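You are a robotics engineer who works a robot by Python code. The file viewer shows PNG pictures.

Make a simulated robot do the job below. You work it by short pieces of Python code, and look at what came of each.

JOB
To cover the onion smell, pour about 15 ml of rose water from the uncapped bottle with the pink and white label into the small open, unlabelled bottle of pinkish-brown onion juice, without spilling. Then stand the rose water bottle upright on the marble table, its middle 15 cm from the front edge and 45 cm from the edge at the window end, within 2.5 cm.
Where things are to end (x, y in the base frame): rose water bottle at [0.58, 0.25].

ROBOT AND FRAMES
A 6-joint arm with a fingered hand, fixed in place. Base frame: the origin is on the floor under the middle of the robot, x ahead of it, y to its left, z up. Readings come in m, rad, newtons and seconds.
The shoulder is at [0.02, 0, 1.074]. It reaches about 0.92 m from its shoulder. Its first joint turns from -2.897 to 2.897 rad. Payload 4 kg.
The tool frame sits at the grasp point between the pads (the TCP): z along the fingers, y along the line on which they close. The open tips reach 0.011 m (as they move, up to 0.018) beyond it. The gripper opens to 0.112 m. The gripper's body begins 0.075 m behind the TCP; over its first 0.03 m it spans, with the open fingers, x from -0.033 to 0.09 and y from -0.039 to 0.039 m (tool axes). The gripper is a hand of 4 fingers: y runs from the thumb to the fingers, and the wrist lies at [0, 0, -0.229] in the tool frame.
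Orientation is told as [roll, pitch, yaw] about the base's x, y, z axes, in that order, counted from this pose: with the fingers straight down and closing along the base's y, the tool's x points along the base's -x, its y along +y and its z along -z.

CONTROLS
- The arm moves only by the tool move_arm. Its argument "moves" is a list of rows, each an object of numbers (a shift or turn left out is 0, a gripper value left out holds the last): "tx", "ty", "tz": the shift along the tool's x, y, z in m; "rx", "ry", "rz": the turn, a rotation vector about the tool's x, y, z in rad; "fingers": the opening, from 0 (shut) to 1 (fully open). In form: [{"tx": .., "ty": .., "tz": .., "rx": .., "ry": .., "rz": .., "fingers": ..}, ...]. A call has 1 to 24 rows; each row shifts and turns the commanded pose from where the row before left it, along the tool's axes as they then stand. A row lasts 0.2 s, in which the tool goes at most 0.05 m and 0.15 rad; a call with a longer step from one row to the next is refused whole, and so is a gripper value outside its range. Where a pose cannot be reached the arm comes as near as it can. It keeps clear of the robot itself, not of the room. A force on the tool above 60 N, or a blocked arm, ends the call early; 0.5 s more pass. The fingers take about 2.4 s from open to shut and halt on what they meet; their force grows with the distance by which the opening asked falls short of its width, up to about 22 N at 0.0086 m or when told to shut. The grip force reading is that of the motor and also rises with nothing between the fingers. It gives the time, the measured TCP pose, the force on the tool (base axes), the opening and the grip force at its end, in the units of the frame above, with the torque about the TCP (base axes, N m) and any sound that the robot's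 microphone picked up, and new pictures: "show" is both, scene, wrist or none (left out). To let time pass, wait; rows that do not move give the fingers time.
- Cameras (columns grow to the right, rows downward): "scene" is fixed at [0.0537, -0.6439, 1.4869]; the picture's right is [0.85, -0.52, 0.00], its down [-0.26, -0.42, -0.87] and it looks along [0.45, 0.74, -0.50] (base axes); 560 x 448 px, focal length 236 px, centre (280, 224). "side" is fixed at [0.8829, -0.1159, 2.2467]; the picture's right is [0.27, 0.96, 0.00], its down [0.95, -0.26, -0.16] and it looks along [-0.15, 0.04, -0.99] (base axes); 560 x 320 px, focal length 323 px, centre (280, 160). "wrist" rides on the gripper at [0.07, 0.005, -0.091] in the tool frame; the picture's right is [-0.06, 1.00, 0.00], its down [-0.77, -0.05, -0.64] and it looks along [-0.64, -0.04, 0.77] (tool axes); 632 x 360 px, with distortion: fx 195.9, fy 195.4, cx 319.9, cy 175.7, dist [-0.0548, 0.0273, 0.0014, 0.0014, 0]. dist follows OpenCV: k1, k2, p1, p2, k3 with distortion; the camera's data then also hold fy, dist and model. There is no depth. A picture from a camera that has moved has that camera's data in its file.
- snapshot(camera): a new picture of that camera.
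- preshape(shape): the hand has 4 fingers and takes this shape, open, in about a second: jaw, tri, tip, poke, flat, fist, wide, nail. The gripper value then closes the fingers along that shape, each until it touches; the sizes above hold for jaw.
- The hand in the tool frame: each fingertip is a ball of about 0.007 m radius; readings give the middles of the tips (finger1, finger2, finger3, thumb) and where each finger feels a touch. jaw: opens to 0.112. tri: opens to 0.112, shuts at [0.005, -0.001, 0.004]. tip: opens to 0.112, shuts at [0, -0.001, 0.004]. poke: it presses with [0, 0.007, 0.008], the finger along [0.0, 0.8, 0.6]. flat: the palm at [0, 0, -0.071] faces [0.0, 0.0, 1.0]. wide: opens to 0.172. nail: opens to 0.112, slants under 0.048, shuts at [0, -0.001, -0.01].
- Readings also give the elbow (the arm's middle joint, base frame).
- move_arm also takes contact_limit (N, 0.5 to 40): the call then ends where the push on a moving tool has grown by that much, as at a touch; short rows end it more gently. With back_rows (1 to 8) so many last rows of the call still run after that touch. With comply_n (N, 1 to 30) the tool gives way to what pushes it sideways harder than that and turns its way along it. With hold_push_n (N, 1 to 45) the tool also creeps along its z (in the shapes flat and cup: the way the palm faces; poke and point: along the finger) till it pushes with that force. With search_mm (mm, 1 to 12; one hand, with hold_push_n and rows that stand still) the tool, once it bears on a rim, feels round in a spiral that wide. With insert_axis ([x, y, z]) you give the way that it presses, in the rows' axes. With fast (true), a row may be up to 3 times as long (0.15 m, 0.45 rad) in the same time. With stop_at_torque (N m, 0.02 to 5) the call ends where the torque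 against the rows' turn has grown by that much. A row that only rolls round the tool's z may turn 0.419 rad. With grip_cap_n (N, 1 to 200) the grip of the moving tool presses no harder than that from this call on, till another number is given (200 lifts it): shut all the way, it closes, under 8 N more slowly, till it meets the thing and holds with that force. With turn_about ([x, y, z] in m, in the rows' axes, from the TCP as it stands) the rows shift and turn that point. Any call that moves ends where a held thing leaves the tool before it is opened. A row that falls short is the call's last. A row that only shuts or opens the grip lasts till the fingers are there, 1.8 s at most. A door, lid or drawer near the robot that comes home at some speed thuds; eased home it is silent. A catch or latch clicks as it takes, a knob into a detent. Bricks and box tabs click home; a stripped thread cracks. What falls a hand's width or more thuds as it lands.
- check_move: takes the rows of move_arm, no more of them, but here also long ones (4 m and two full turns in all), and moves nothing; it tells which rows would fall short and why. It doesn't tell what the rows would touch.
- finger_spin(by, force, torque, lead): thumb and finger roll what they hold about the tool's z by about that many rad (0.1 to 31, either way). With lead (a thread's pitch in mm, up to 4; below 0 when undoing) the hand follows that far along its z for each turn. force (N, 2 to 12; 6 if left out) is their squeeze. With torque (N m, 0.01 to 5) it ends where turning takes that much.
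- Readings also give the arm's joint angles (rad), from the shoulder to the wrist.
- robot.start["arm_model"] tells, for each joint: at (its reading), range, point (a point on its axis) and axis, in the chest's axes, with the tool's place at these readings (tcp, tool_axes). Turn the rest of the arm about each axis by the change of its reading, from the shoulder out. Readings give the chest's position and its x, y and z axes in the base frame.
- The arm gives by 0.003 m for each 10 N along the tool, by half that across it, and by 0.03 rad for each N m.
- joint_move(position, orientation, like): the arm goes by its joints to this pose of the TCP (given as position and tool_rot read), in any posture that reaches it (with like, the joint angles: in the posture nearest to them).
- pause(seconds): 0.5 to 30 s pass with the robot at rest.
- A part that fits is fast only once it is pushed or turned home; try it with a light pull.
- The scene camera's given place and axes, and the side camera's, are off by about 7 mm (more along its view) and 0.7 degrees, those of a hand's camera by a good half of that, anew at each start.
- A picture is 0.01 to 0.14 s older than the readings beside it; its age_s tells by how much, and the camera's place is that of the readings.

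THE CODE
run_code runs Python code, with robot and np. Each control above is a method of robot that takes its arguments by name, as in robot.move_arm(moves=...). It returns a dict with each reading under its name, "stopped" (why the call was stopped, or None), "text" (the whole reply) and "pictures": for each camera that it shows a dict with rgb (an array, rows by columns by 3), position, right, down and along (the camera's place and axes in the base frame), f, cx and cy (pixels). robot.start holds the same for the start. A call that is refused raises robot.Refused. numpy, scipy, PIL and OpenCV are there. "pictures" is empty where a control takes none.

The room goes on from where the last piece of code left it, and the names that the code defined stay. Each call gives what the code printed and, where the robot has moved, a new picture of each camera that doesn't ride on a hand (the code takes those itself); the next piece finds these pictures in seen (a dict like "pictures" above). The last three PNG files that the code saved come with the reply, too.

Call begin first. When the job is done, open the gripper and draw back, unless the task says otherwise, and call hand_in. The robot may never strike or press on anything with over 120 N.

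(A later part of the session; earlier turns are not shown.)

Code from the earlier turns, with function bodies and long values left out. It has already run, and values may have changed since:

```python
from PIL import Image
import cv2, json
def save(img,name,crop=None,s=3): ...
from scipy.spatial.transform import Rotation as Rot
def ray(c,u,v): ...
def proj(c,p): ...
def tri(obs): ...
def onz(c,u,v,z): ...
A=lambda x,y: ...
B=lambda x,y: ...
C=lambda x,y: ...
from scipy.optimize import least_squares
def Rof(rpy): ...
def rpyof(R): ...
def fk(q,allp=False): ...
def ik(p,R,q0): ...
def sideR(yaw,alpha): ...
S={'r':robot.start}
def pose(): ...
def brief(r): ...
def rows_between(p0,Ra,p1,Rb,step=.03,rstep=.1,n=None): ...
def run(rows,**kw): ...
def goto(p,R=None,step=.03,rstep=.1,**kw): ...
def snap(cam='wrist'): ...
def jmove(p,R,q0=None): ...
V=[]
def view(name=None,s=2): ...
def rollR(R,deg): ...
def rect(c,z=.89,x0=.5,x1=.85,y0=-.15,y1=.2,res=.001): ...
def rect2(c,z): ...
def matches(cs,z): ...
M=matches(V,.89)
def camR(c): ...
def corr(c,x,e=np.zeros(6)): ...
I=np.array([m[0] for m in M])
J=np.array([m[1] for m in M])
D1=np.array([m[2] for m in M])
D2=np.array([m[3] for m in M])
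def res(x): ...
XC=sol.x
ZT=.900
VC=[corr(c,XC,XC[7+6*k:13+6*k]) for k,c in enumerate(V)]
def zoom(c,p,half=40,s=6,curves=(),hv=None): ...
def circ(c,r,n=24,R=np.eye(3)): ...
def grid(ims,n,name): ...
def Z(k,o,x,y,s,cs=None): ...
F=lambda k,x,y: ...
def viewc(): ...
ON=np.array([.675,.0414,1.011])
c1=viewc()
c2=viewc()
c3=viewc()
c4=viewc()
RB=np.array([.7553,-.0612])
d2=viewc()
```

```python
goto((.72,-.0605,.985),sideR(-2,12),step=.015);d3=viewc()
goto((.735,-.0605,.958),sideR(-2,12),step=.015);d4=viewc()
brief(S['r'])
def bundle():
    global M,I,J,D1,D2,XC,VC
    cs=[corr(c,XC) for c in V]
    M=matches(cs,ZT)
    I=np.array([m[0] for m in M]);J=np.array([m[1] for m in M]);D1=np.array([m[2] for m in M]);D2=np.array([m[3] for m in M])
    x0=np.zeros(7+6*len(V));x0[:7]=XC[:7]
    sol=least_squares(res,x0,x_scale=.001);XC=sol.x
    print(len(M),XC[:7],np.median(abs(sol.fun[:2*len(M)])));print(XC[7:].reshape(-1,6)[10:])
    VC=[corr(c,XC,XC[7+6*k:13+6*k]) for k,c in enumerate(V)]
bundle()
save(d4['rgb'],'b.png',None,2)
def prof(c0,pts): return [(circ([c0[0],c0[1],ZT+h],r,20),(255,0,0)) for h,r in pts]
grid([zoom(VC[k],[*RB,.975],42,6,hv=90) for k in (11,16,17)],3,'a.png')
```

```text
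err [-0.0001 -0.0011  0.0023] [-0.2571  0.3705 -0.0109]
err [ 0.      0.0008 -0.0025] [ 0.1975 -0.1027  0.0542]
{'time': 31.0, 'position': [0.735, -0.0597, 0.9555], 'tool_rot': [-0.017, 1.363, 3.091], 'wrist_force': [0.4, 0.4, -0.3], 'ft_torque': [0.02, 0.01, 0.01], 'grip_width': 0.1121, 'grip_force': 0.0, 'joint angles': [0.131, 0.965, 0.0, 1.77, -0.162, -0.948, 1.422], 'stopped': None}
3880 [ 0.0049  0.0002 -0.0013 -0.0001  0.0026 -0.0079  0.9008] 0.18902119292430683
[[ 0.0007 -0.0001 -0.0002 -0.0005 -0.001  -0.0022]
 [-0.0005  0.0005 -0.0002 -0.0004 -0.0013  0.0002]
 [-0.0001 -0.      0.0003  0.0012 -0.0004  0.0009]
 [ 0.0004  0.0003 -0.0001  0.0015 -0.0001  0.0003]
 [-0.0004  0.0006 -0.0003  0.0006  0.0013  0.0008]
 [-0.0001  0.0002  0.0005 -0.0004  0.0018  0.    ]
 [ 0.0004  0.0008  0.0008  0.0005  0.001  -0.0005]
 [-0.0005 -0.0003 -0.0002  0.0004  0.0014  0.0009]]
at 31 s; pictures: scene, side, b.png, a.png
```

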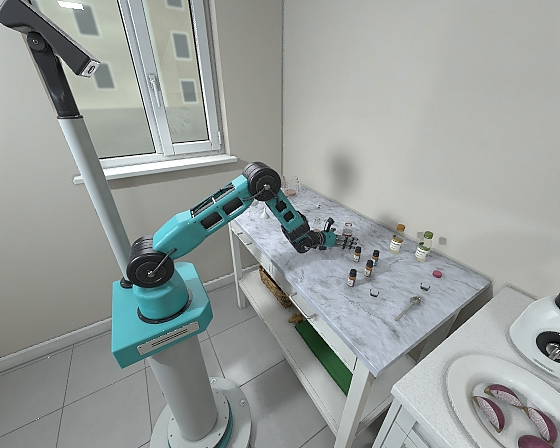

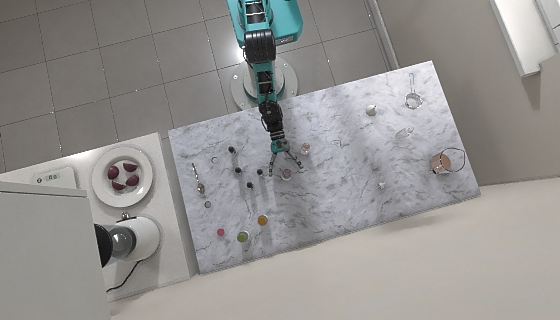

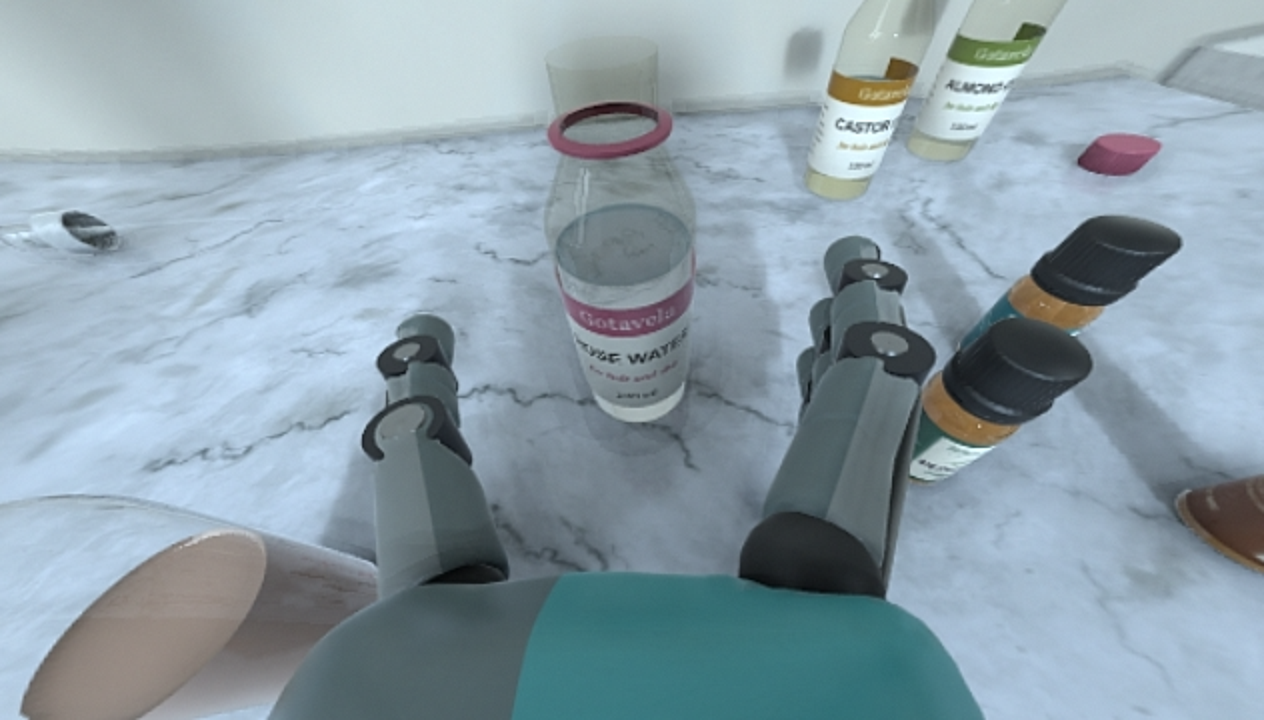

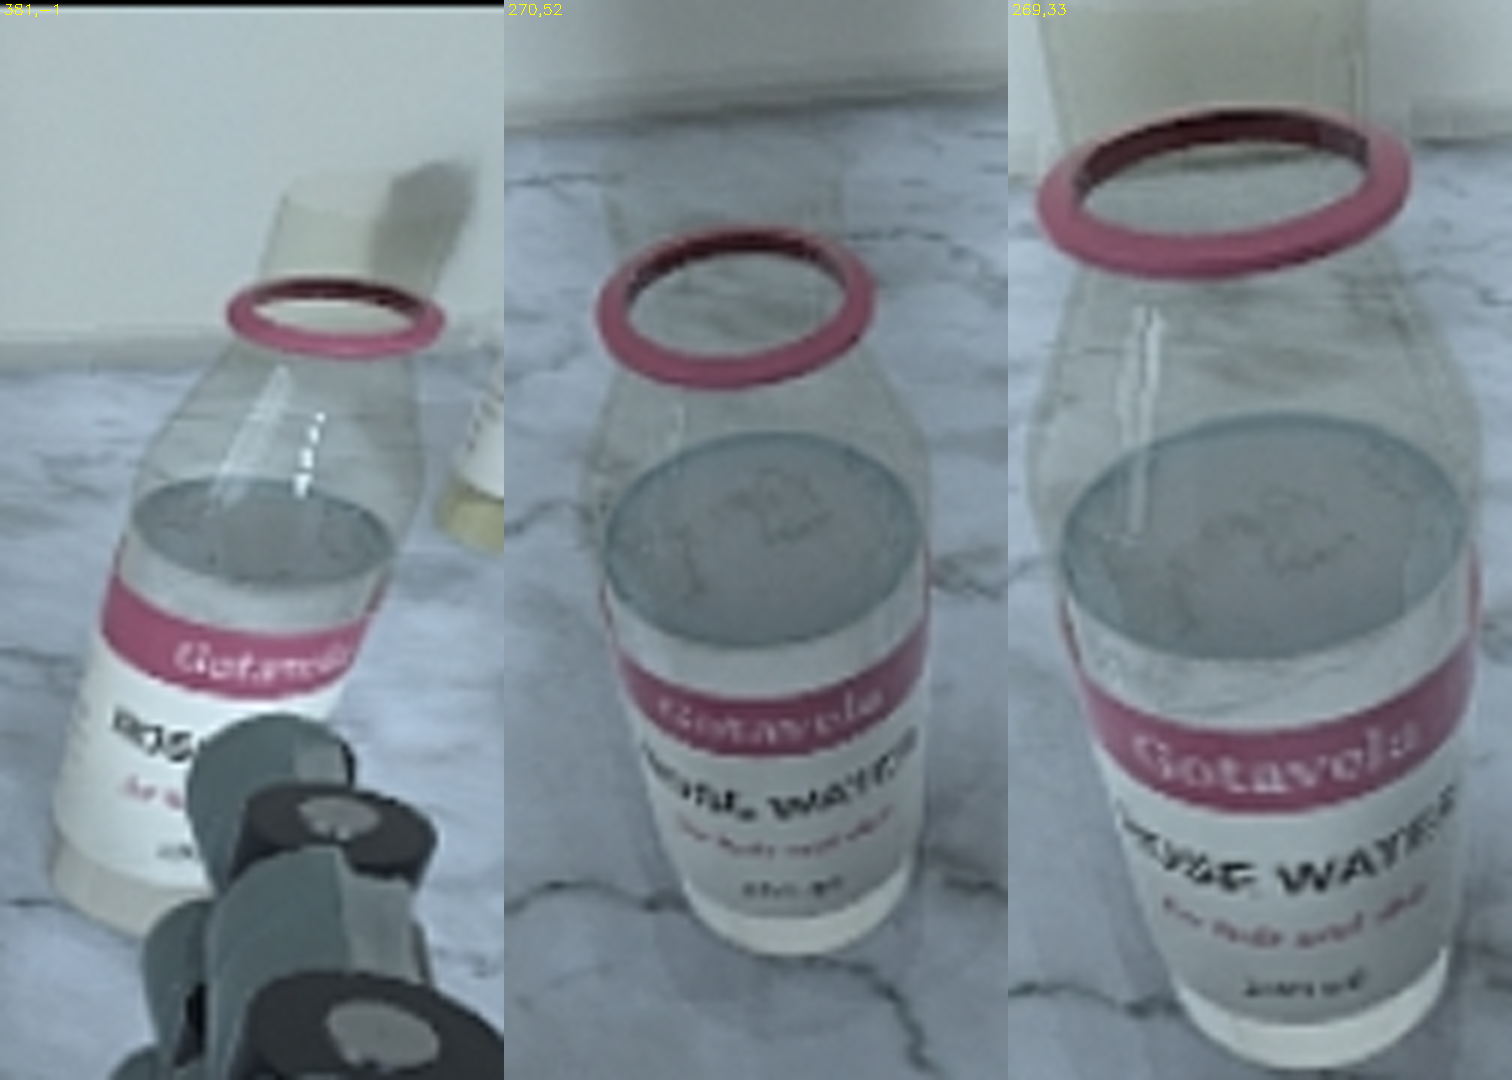

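```python
def sil(obs,ax):
    o,d=ray(*obs);t=-((o[:2]-ax[:2])@d[:2])/(d[:2]@d[:2]);p=o+t*d
    n=np.array([-d[1],d[0]]);n/=np.linalg.norm(n)
    return round(p[2]-ZT,4),round(float((p[:2]-ax[:2])@n),4)
def fitcirc(obs,x0,fix=None):
    rays=[ray(*o) for o in obs]
    def f(x):
        out=[]
        t=np.linspace(0,2*np.pi,720);pts=np.stack([x[0]+x[3]*np.cos(t),x[1]+x[3]*np.sin(t),0*t+x[2]],1)
        for o,d in rays:
            w=pts-o;out.append(np.linalg.norm(w-np.outer(w@d,d),axis=1).min())
        if fix is not None: out+=list((x[:2]-fix[:2])*3)
        return np.array(out)
    s=least_squares(f,x0,x_scale=.001,diff_step=1e-4);return s.x,np.abs(s.fun).max()
ring,e=tri([Z(1,(285,89),260,152,5),Z(2,(268,134),246,183,5),Z(3,(290,91),258,107,5),Z(5,(204,95),353,181,5),Z(6,(185,74),394,256,5),Z(9,(300,52),263,88,5),Z(11,(381,-1),336,316,6),Z(16,(270,52),232,303,6),Z(17,(269,33),217,189,6)]);print('ring',ring,e)
z11=lambda x,y:Z(11,(381,-1),x,y,6);z16=lambda x,y:Z(16,(270,52),x-504,y,6);z17=lambda x,y:Z(17,(269,33),x-1008,y,6)
print('level',fitcirc([z11(131,520),z11(250,479),z11(393,545),z11(280,586),z16(604,553),z16(770,432),z16(921,530),z16(745,647),z17(1061,548),z17(1280,412),z17(1466,520),z17(1240,659)],[*RB,.977,.018]))
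for o in [z17(1038,205),z17(1412,170),z17(1088,270),z17(1382,240),z17(1055,350),z17(1430,310),z17(1030,440),z17(1476,400),z17(1035,505),z17(1480,480),z17(1063,620),z17(1478,600),z17(1110,760),z17(1470,730),z17(1168,965),z17(1450,950),z17(1062,130),z17(1368,100),z17(1040,10),z17(1367,10)]: print(sil(o,ring))
print()
for o in [z11(240,345),z11(415,352),z11(148,452),z11(428,470),z11(125,520),z11(405,545),z11(50,850),z11(288,182),z11(472,180),z11(260,275),z11(435,285),z11(228,315),z11(445,322)]: print(sil(o,ring))
a=d4['rgb'][5:95,255:355].astype(float);a=np.clip((a-110)*3.5,0,255).astype(np.uint8);save(a,'a.png',None,10)
```

```text
ring [ 0.7551 -0.0613  1.0082] [0.0001, 0.0001, 0.0, 0.0002, 0.0007, 0.0002, 0.0005, 0.0002, 0.0002]
level (array([ 0.7558, -0.0615,  0.9768,  0.0196]), np.float64(0.00038348585441427114))
(np.float64(0.1092), 0.014)
(np.float64(0.1089), -0.0143)
(np.float64(0.1037), 0.0114)
(np.float64(0.1036), -0.012)
(np.float64(0.0981), 0.0153)
(np.float64(0.098), -0.0158)
(np.float64(0.0911), 0.0192)
(np.float64(0.0904), -0.0199)
(np.float64(0.085), 0.0203)
(np.float64(0.0825), -0.0206)
(np.float64(0.0719), 0.0207)
(np.float64(0.0687), -0.0211)
(np.float64(0.0515), 0.0201)
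(np.float64(0.0501), -0.021)
(np.float64(0.0097), 0.0203)
(np.float64(0.0051), -0.0201)
(np.float64(0.1138), 0.0111)
(np.float64(0.1136), -0.0112)
(np.float64(0.1213), 0.011)
(np.float64(0.1193), -0.0112)

(np.float64(0.1036), 0.011)
(np.float64(0.105), -0.012)
(np.float64(0.0873), 0.02)
(np.float64(0.0902), -0.0198)
(np.float64(0.076), 0.0209)
(np.float64(0.0791), -0.0211)
(np.float64(0.0043), 0.0194)
(np.float64(0.1238), 0.0111)
(np.float64(0.1249), -0.0105)
(np.float64(0.1128), 0.0111)
(np.float64(0.1132), -0.0112)
(np.float64(0.1075), 0.0138)
(np.float64(0.1091), -0.0142)
at 31 s; pictures: a.png
```

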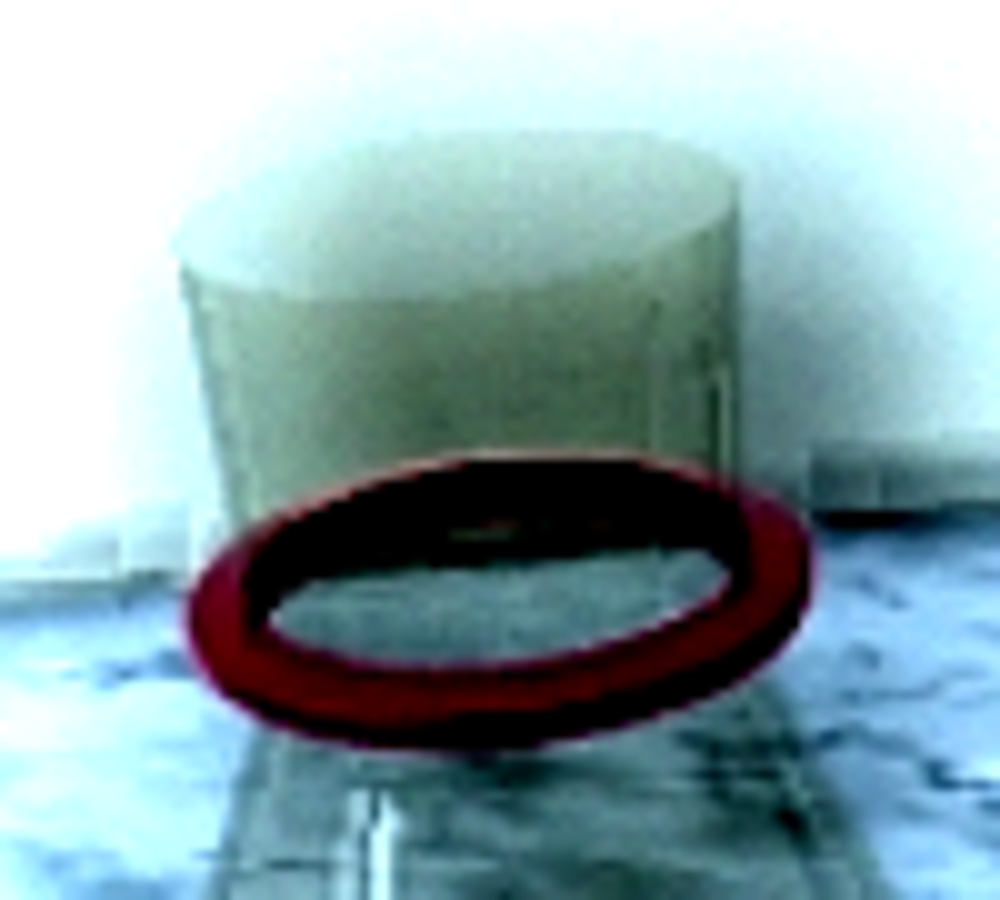

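```python
zz=lambda x,y:Z(17,(255,5),x,y,10)
print('lip',fitcirc([zz(176,250),zz(340,300),zz(560,282),zz(738,190),zz(580,130),zz(420,140),zz(260,185)],[*ring[:2],1.024,.011],fix=ring))
# onion
z11=lambda x,y:Z(11,(274,67),x,y,6);z12=lambda x,y:Z(12,(272,99),x-480,y,6);z13=lambda x,y:Z(13,(276,138),x-960,y,6)
om,e=tri([z11(219,190),z12(689,169),z13(1192,497),F(15,260,371),Z(9,(227,106),360,92,9)]);print(om,e)
print('mouth',fitcirc([z11(116,200),z11(232,133),z11(324,178),z12(562,185),z12(705,90),z12(820,155),z12(660,248),z13(1122,497),z13(1264,497),z13(1192,425),z13(1192,573)],[*om,.01]))
print('level',fitcirc([z11(148,615),z11(268,516),z11(388,610),z11(268,704),z12(607,625),z12(745,503),z12(878,610),z12(738,745)],[*om[:2],.955,.016]))
print('level',fitcirc([z11(148,615),z11(268,516),z11(388,610),z11(268,704),z12(607,625),z12(745,503),z12(878,610),z12(738,745),F(17,266,565),F(17,226,531),F(17,22,705),F(17,200,665),F(17,100,605)],[*om[:2],.955,.016]))
for o in [z11(113,470),z11(385,470),z11(140,610),z11(394,610),z11(175,760),z11(394,750),z12(562,470),z12(897,480),z12(597,620),z12(893,620),z12(650,790),z12(890,780),z12(575,320),z12(843,320)]:print(sil(o,om))
save(VC[17]['rgb'],'a.png',(0,230,200,360),6)
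```

```text
lip (array([ 0.7551, -0.0613,  1.0229,  0.0113]), np.float64(0.00019284592059367004))
[0.6719 0.0404 1.0122] [0.0006, 0.0011, 0.0002, 0.0026, 0.0009]
mouth (array([0.6717, 0.0404, 1.0139, 0.0101]), np.float64(0.00037577862520570915))
level (array([0.6693, 0.04  , 0.9545, 0.0161]), np.float64(0.0010417683455053671))
level (array([0.6716, 0.0403, 0.9515, 0.0165]), np.float64(0.0011665879536851024))
(np.float64(0.0804), 0.0164)
(np.float64(0.0759), -0.0164)
(np.float64(0.0559), 0.0169)
(np.float64(0.0509), -0.0177)
(np.float64(0.0207), 0.0168)
(np.float64(0.0178), -0.0182)
(np.float64(0.084), 0.0158)
(np.float64(0.0769), -0.0169)
(np.float64(0.0588), 0.0167)
(np.float64(0.0515), -0.0172)
(np.float64(0.015), 0.0165)
(np.float64(0.0097), -0.0181)
(np.float64(0.1009), 0.0113)
(np.float64(0.0974), -0.0116)
at 31 s; pictures: a.png
```

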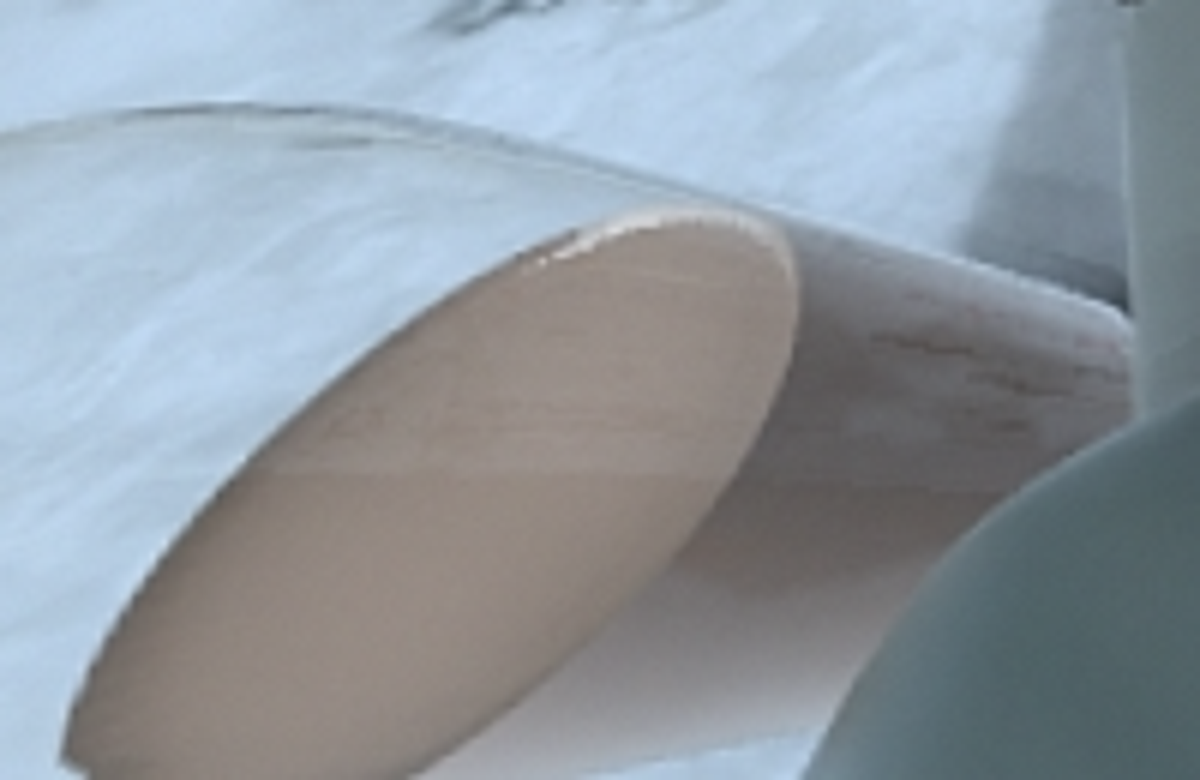

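```python
RB=ring[:2].copy();ON=np.array([.6717,.0402,1.0132])
r=run([dict(fingers=.55)]);print(r['text'])
# interior model
HP=np.array([.002,.005,.084,.090,.098,.104,.122]);RP=np.array([.018,.0198,.0198,.0188,.0148,.0107,.0104])
g=np.mgrid[-.02:.02:.0005,-.02:.02:.0005,.002:.122:.0005].reshape(3,-1).T+.00025
G=g[np.hypot(g[:,0],g[:,1])<np.interp(g[:,2],HP,RP)];dv=.05**3
print('cap',len(G)*dv,'now',(G[:,2]<.076).sum()*dv)
def keep(th,head=0):
    t=np.radians(th);up=np.array([-np.sin(t),0,np.cos(t)])
    return ((G-np.array([.0104,0,.122]))@up<head).sum()*dv
for th in range(50,92,2): print(th,round(keep(th),1),round(keep(th,.002),1))
for th in (0,40,60,70,80,90):
    R=Rot.from_rotvec(-np.radians(th)*np.array([1,0,0])).as_matrix()@sideR(0,12)
    print(th,ik(np.array([.66,-.03,1.02]),R,[.1,.8,0,2,0,-1,1.5-np.radians(th)]))
print(ik(np.array([.58,.25,.955]),sideR(24,12),[-.4,.8,0,2,0,-1.4,1.5]))
```

```text
time: 32.9
position: [0.7348, -0.0597, 0.9555]
tool_rot: [-0.017, 1.363, 3.093]
wrist_force: [0.6, 0.1, 0.2]
mean force: [-0.07, 0.05, 0.16]
ft_torque: [0.03, -0.01, -0.02]
grip_width: 0.0582
grip_force: 0.0
shape: jaw
fingertips: [[0.0186, 0.0344, 0.0035], [0.0003, 0.0356, 0.0041], [-0.0191, 0.0347, 0.0042], [0.0004, -0.0368, 0.0037]]
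joint angles: [0.131, 0.965, 0.0, 1.77, -0.162, -0.948, 1.421]
elbow: [0.3579, -0.0456, 1.2663]
joints allow a turn about the tool's z of: [1.571, -4.363]
chest position: [0.0004, -0.0005, 1.0741]
chest axes: [[1.0, 0.0, 0.0], [0.0, 1.0, 0.0], [0.0, 0.0, 1.0]]
cap 124.07350000000002 now 90.69650000000001
50 119.0 120.6
52 118.2 120.0
54 117.3 119.3
56 116.2 118.4
58 114.9 117.3
60 113.4 116.1
62 111.7 114.7
64 109.7 113.0
66 107.3 110.9
68 104.4 108.5
70 101.0 105.5
72 96.7 101.9
74 91.4 97.3
76 84.5 91.4
78 76.1 83.8
80 66.9 74.9
82 57.3 65.4
84 47.6 55.8
86 38.2 46.1
88 29.0 36.6
90 20.2 27.2
0 (array([ 0.109 ,  0.7261,  0.    ,  2.0912, -0.2072, -1.0265,  1.3702]), 4.54795022721386e-14)
40 (array([-0.0891,  0.7698,  0.    ,  2.0898,  0.4819, -1.0761,  1.3297]), 2.397889756441168e-15)
60 (array([-0.1667,  0.8431,  0.    ,  2.0761,  0.8351, -1.0947,  1.3282]), 7.74962364986239e-14)
70 (array([-0.1946,  0.8886,  0.    ,  2.0659,  1.0059, -1.1033,  1.3248]), 9.650304720257686e-10)
80 (array([-0.2142,  0.9378,  0.    ,  2.0537,  1.1715, -1.1123,  1.318 ]), 1.683976800235567e-08)
90 (array([-0.2254,  0.989 ,  0.    ,  2.0394,  1.3322, -1.1226,  1.3073]), 1.8120118820573585e-12)
(array([-0.4273,  0.8638,  0.    ,  2.1687,  0.026 , -1.2523,  1.5973]), 3.6743223410997183e-09)
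at 33 s; pictures: scene, side
```

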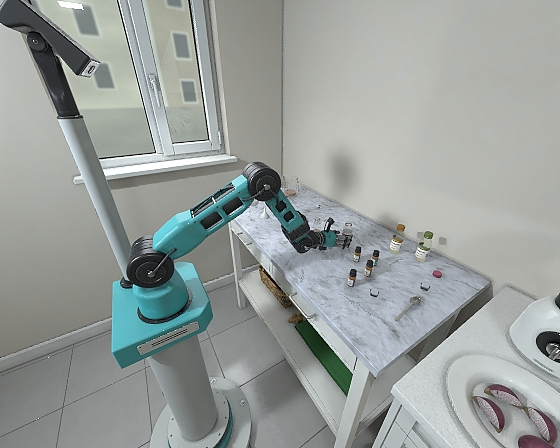

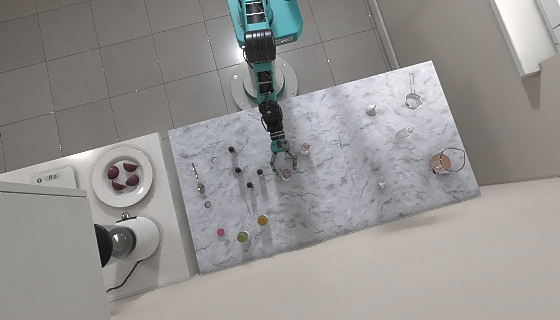

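```python
Rg=sideR(-2,12)
pg=np.array([*RB,.9595])-.003*Rg[:,2]+.0005*Rg[:,1]
goto(pg,Rg,step=.008)
c=viewc();save(c['rgb'],'a.png',None,2)
p,R=pose();print('axis in tool',R.T@(np.array([*RB,p[2]])-p))
Image.fromarray(zoom(c,[*RB,.99],100,4,[(circ(ring,.014),(255,255,0)),(circ([*RB,1.0229],.0112),(255,0,0))],hv=120)).save('b.png')
```

```text
err [ 0.001  -0.0001  0.0014] [ 0.1739 -0.1015  0.0566]
axis in tool [ 0.0004 -0.0005  0.0019]
at 34 s; pictures: scene, side, a.png, b.png
```

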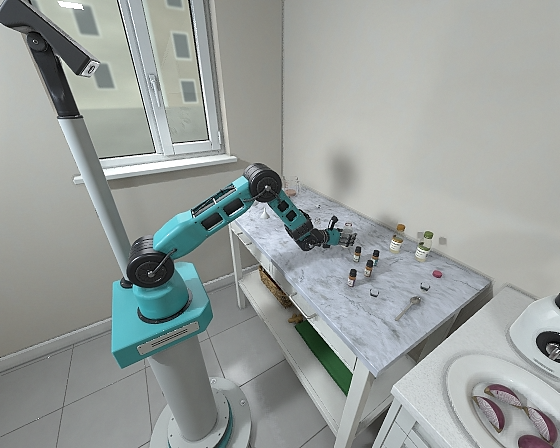

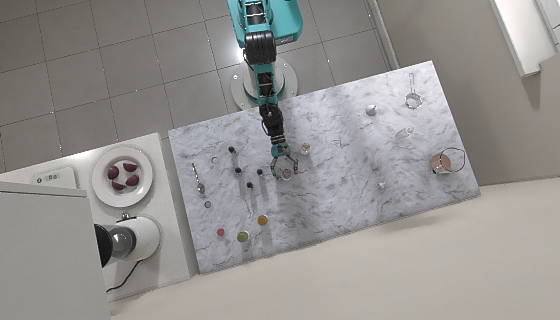

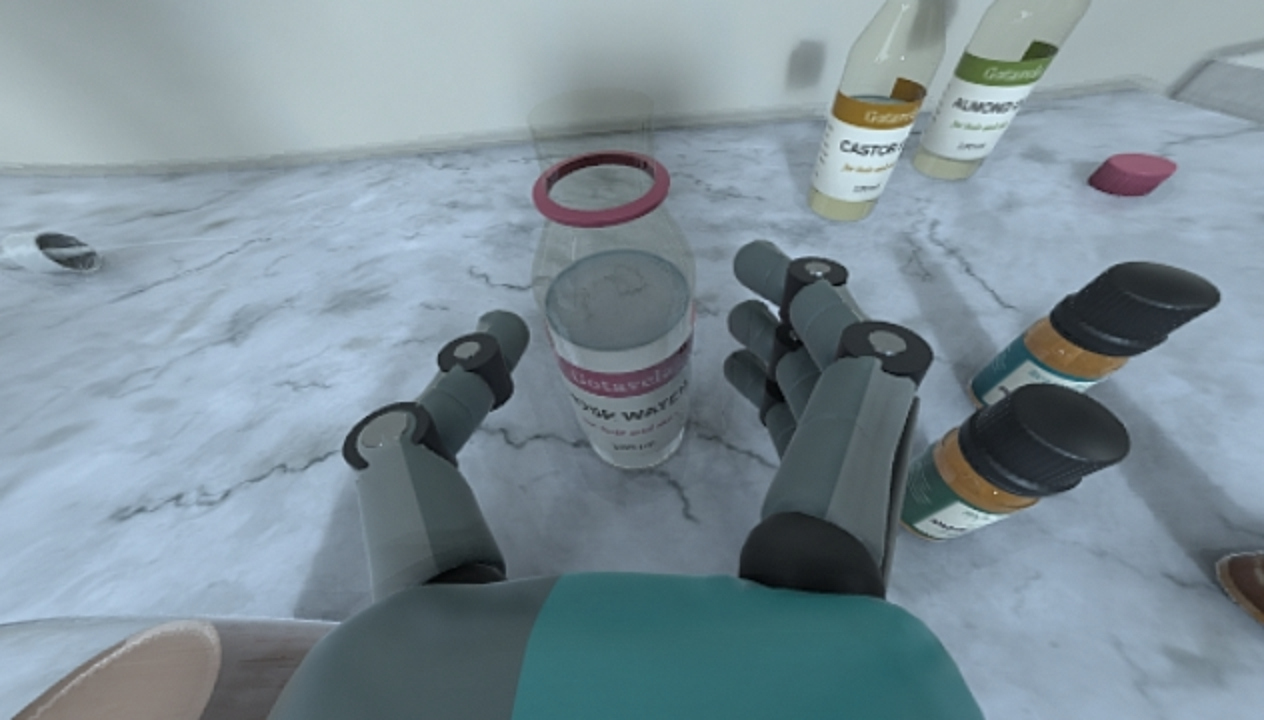

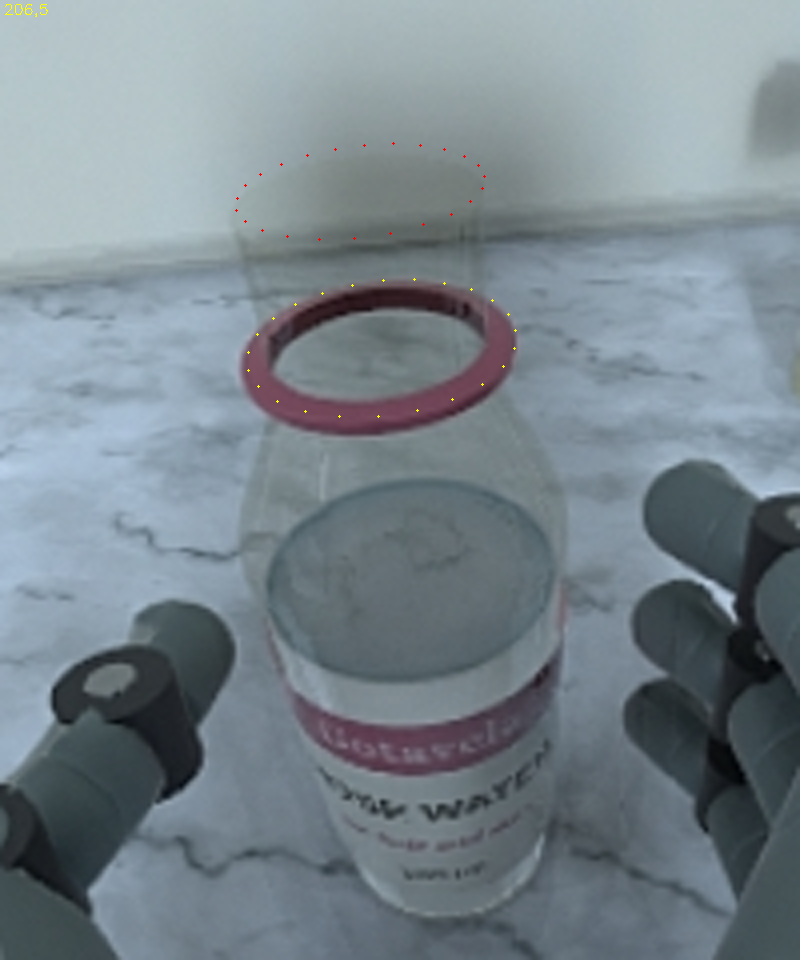

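```python
r=robot.pause(seconds=10);S['r']=r;print(r['mean force'])
cpre=c
r=run([dict(fingers=.47),dict(fingers=.43)]);print(r['grip_width'],r['grip_force'])
r=run([dict(fingers=0.0),dict(),dict()],grip_cap_n=6);print(r['text'])
c=viewc();save(c['rgb'],'a.png',None,2)
```

```text
[-0.04, -0.05, -0.01]
0.0475 0.0
time: 46.8
position: [0.753, -0.0618, 0.9615]
tool_rot: [-0.017, 1.363, 3.091]
wrist_force: [0.1, 0.6, -0.5]
mean force: [0.05, 0.12, 0.04]
ft_torque: [0.01, 0.02, 0.01]
grip_width: 0.037
grip_force: 6.1
shape: jaw
fingertips: [[0.019, 0.025, 0.0046], [0.0003, 0.0244, 0.0042], [-0.0201, 0.0242, 0.0036], [0.0003, -0.0254, 0.0028]]
touch: [[0.0191, 0.0201, 0.003], [0.0002, 0.0199, 0.004], [-0.0193, 0.0198, 0.0051], [-0.0004, -0.0211, 0.0017]]
joint angles: [0.129, 0.977, 0.0, 1.698, -0.147, -0.888, 1.44]
elbow: [0.3605, -0.0464, 1.259]
joints allow a turn about the tool's z of: [1.571, -4.363]
chest position: [0.0004, -0.0005, 1.0741]
chest axes: [[1.0, 0.0, 0.0], [0.0, 1.0, 0.0], [0.0, 0.0, 1.0]]
at 47 s; pictures: scene, side, a.png
```

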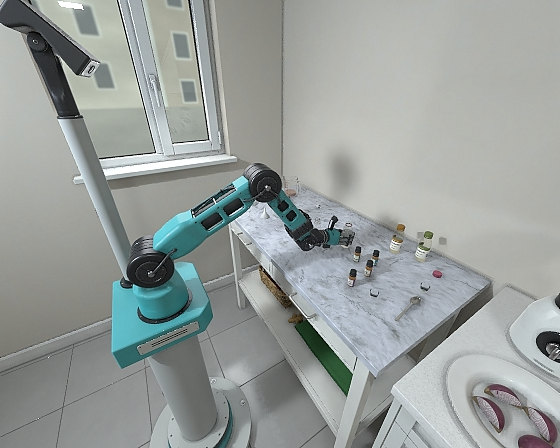

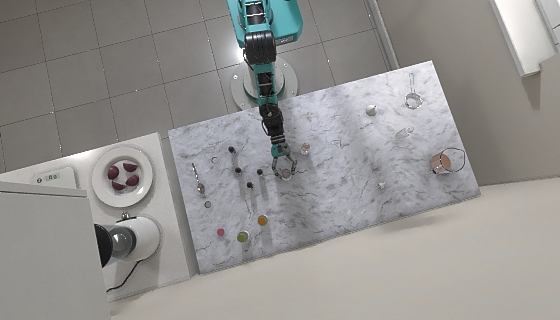

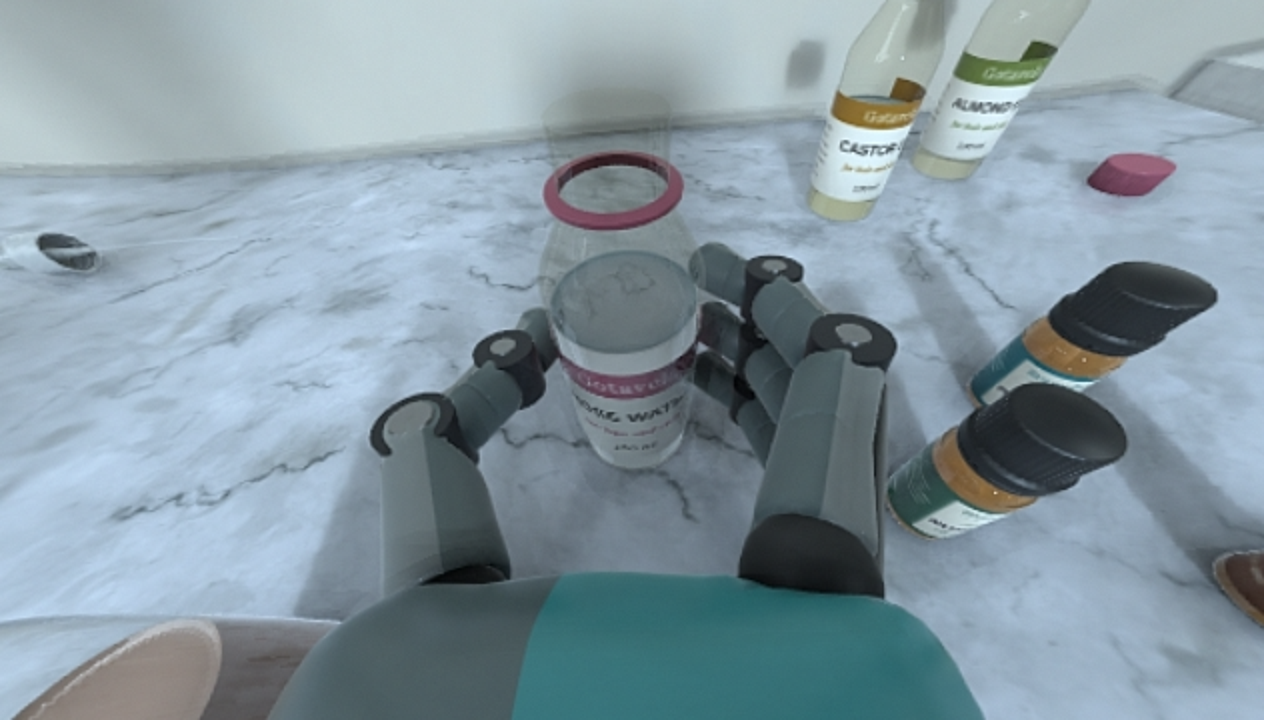

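```python
r=run([dict(fingers=0.0),dict(),dict()],grip_cap_n=12);print(r['grip_width'],r['grip_force'],r['touch'])
p,R=pose();pgr,Rgr=p.copy(),R.copy()
goto(p+[0,0,.04],R,step=.008)
r=robot.pause(seconds=20);S['r']=r;print(r['text'])
ch=viewc();save(ch['rgb'],'a.png',None,2)
```

```text
0.0361 12.2 [[0.0187, 0.0206, 0.003], [-0.0007, 0.0202, 0.0033], [-0.0187, 0.0196, 0.0052], [0.0003, -0.0216, 0.0012]]
err [-0.0008  0.0012 -0.0016] [0. 0. 0.]
time: 69.2
position: [0.7523, -0.0606, 0.9998]
tool_rot: [-0.017, 1.363, 3.093]
wrist_force: [0.6, 0.2, -1.8]
mean force: [0.09, -0.01, -1.16]
ft_torque: [0.0, 0.03, 0.0]
grip_width: 0.0342
grip_force: 11.9
shape: jaw
fingertips: [[0.0183, 0.0241, 0.0042], [0.0005, 0.0254, 0.0044], [-0.0185, 0.0249, 0.0045], [0.0003, -0.0254, 0.0028]]
touch: [[0.0186, 0.019, 0.0029], [0.0007, 0.0206, 0.0041], [-0.0195, 0.0195, 0.0046], [0.0004, -0.0212, 0.0022]]
joint angles: [0.126, 0.895, 0.0, 1.714, -0.131, -0.824, 1.459]
elbow: [0.3449, -0.0409, 1.2883]
chest position: [0.0004, -0.0005, 1.0741]
chest axes: [[1.0, 0.0, 0.0], [0.0, 1.0, 0.0], [0.0, 0.0, 1.0]]
at 69 s; pictures: scene, side, a.png
```

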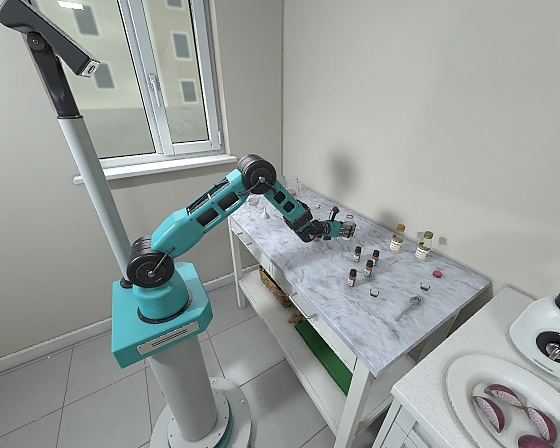

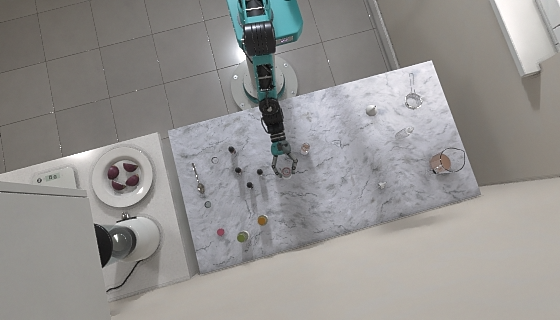

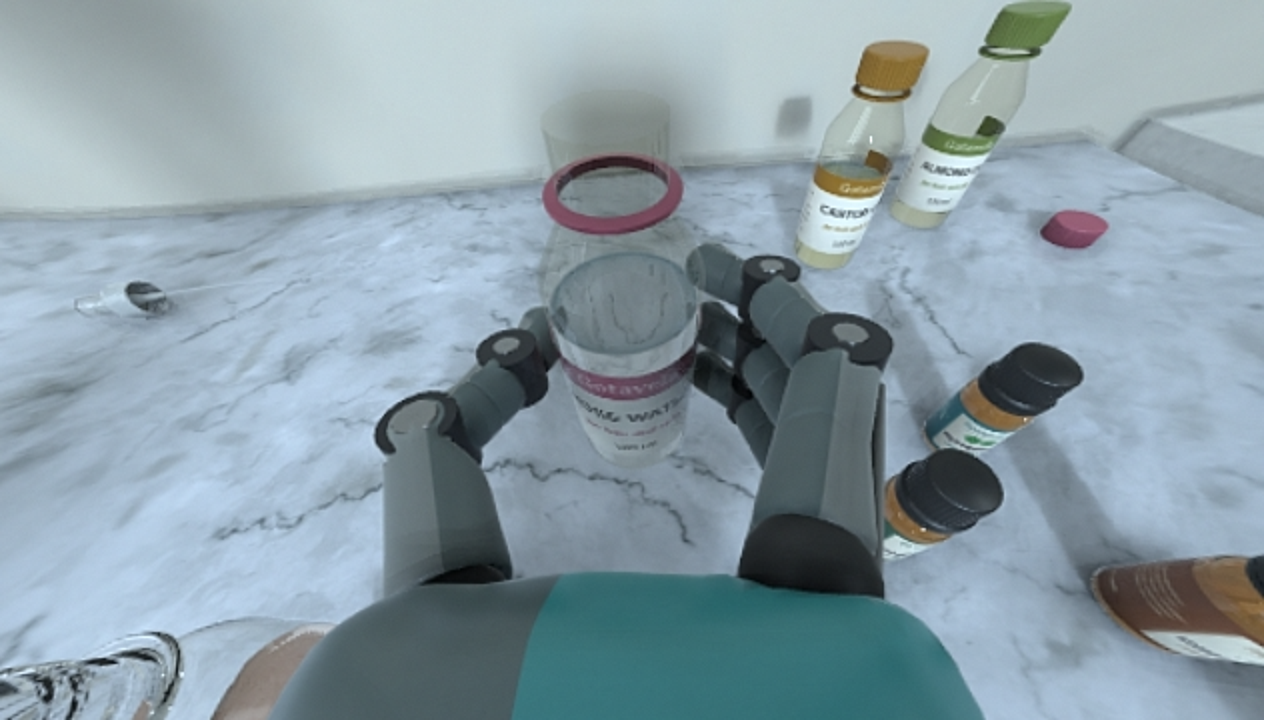

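```python
from scipy.optimize import minimize
# camera in tool frame (mean over the views)
def intool(c):
    p,R=c['p'],c['R'];return R.T@(c['position']-p),R.T@camR(c)
cs=[intool(corr(c,XC)) for c in V]
CP=np.mean([a for a,b in cs],0);CR=Rot.from_matrix([b for a,b in cs]).mean().as_matrix()
print(CP,np.std([a for a,b in cs],0))
def camat(p,R,rgb=None):
    d={k:V[0][k] for k in('f','fy','cx','cy','dist')};d['position']=p+R@CP;d['right'],d['down'],d['along']=(R@CR).T;d['rgb']=rgb;return d
CT=camat(np.zeros(3),np.eye(3))
def pink(rgb):
    a=rgb.astype(float)+5;return np.clip(((a[...,0]/a[...,1])-1.0)/.45,0,1)
def frame(a):
    a=a/np.linalg.norm(a);u=np.cross([0,1,0],a);u/=np.linalg.norm(u);return np.stack([u,np.cross(a,u),a],1)
BX=(240,50,370,215);SS=4
def render(cam,b0,a,m):
    Fm=frame(a);im=np.zeros(((BX[3]-BX[1])*SS,(BX[2]-BX[0])*SS),np.uint8)
    def pc(h,r,n=64): return (((proj(cam,circ(b0+a*h,r,n,Fm))-BX[:2]+.5)*SS-.5)*16).round().astype(np.int32)
    ro,ri,h0,h1,rl,l0,l1=m
    cv2.fillPoly(im,[cv2.convexHull(np.r_[pc(h0,ro),pc(h1,ro)])],255,cv2.LINE_AA,4)
    m1=np.zeros_like(im);m2=m1.copy()
    cv2.fillPoly(m1,[pc(h0,ri)],255,cv2.LINE_AA,4);cv2.fillPoly(m2,[pc(h1,ri)],255,cv2.LINE_AA,4)
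    im=im.astype(np.float32)-np.minimum(m1,m2)
    m1*=0;m2*=0
    cv2.fillPoly(m1,[cv2.convexHull(np.r_[pc(l0,rl),pc(l1,rl)])],255,cv2.LINE_AA,4);cv2.fillPoly(m2,[cv2.convexHull(np.r_[pc(l1,rl),pc(l1+.01,rl)])],255,cv2.LINE_AA,4)
    im=np.maximum(im,np.clip(m1.astype(np.float32)-m2,0,255))
    return cv2.GaussianBlur(cv2.resize(im/255,None,fx=1/SS,fy=1/SS,interpolation=cv2.INTER_AREA),(0,0),1.0)
def tgt(rgb): return cv2.GaussianBlur(pink(rgb)[BX[1]:BX[3],BX[0]:BX[2]].astype(np.float32),(0,0),.8)
def lsq(f,x0,h):
    x=np.array(x0,float);h=np.array(h,float)
    for it in range(25):
        r0=f(x);Jm=np.stack([(f(x+h*e)-f(x-h*e))/2 for e in np.eye(len(x))],1)
        s=np.linalg.solve(Jm.T@Jm+1e-3*np.eye(len(x)),-Jm.T@r0);x=x+h*np.clip(s,-10,10)
        if np.abs(s).max()<.03:break
    return x,float((f(x)**2).sum())
B0=np.array([*RB,.9008]);UP=np.array([0,0,1.])
cam=VC[17];T=tgt(cam['rgb'])
MOD,e=lsq(lambda m:(render(cam,B0,UP,m)-T).ravel(),[.0142,.0112,.1062,.1088,.0208,.061,.070],[.0002]*7);print(MOD,e)
def fitpose(rgb,Mh,a0):
    # Mh: ring centre in the tool frame, a0: axis
    T=tgt(rgb);Fm=frame(a0)
    def pa(x):
        a=a0+Fm[:,0]*x[3]+Fm[:,1]*x[4];a/=np.linalg.norm(a);return Mh+x[:3],a
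    x,e=lsq(lambda x:(render(CT,pa(x)[0]-pa(x)[1]*.1074,pa(x)[1],MOD)-T).ravel(),np.zeros(5),[.0002]*3+[.004]*2)
    return *pa(x),e
p,R=cpre['p'],cpre['R'];M0=R.T@(ring-p);a0=R.T@UP;print('nominal',M0,a0)
print('pre',fitpose(cpre['rgb'],M0,a0))
Mh,ah,e=fitpose(ch['rgb'],M0+[0,.003,0],a0);print('held',Mh,ah,e)
a=np.concatenate([tgt(ch['rgb']),render(CT,Mh-ah*.1074,ah,MOD)],1);save((a*255).clip(0,255).astype(np.uint8),'a.png',None,4)
```

```text
[ 0.0711  0.0097 -0.0914] [0.0012 0.0009 0.0007]
[0.0135 0.0106 0.1069 0.108  0.0189 0.0558 0.0663] 126.38856506347656
nominal [ 0.0461 -0.0007 -0.0078] [ 0.9785 -0.0031 -0.2063]
pre (array([ 0.0468, -0.0001, -0.0086]), array([ 0.9773,  0.0112, -0.2118]), 205.93515014648438)
held [ 0.0464  0.0024 -0.0108] [ 0.9702  0.0192 -0.2415] 238.58920288085938
at 69 s; pictures: a.png
```

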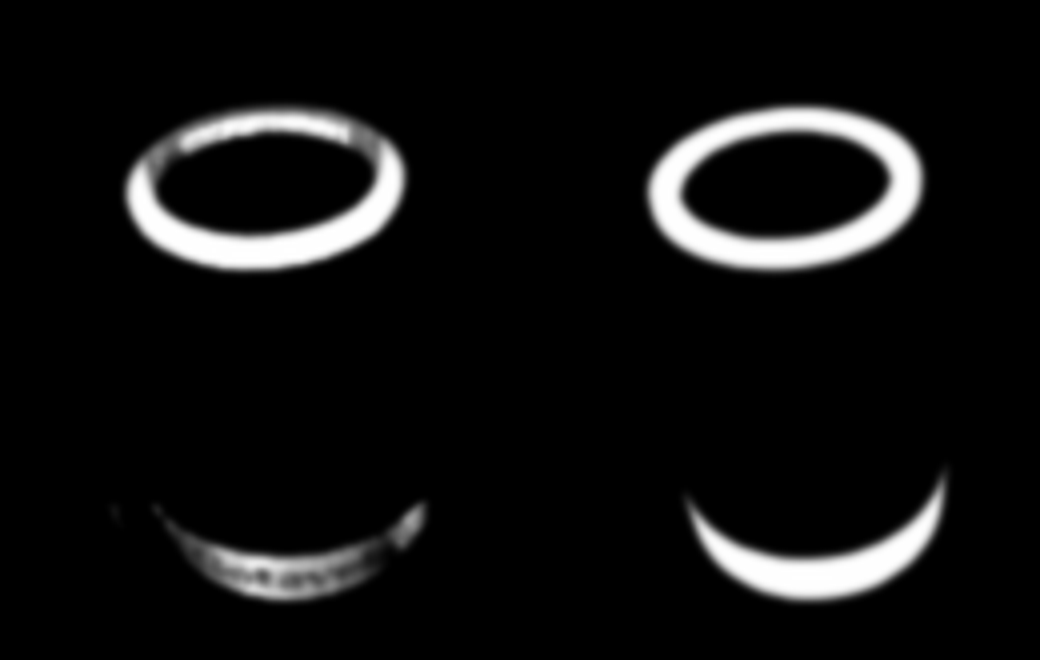

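```python
def bcurves(Mw,aw):
    Fm=frame(aw) if abs(aw[1])<.7 else np.linalg.svd(aw[None])[2][[1,2,0]].T
    return [(circ(Mw+aw*(.122-.1074),.0112,32,Fm),(255,0,0)),(circ(Mw,.014,32,Fm),(255,255,0)),(circ(Mw-aw*.1044,.0202,32,Fm),(0,255,0)),(circ(Mw-aw*(.1074-.076),.0196,32,Fm),(0,0,255))]
def enh(rgb,lo=90,k=2.2): return np.clip((rgb.astype(float)-lo)*k,0,255).astype(np.uint8)
a1=zoom(camat(np.zeros(3),np.eye(3),enh(cpre['rgb'],50,1.7)),M0-a0*.02,55,5,bcurves(np.array([.0468,-.0001,-.0086]),a0),hv=110)
a2=zoom(camat(np.zeros(3),np.eye(3),enh(ch['rgb'],50,1.7)),M0-a0*.02,55,5,bcurves(Mh,ah),hv=110)
grid([a1,a2],2,'a.png')
p,R=pose();goto(p+[0,0,.06],R,step=.012)
```

```text
err [-0.0005 -0.0016  0.0016] [ 0.      0.     -0.1146]
at 71 s; pictures: scene, side, a.png
```

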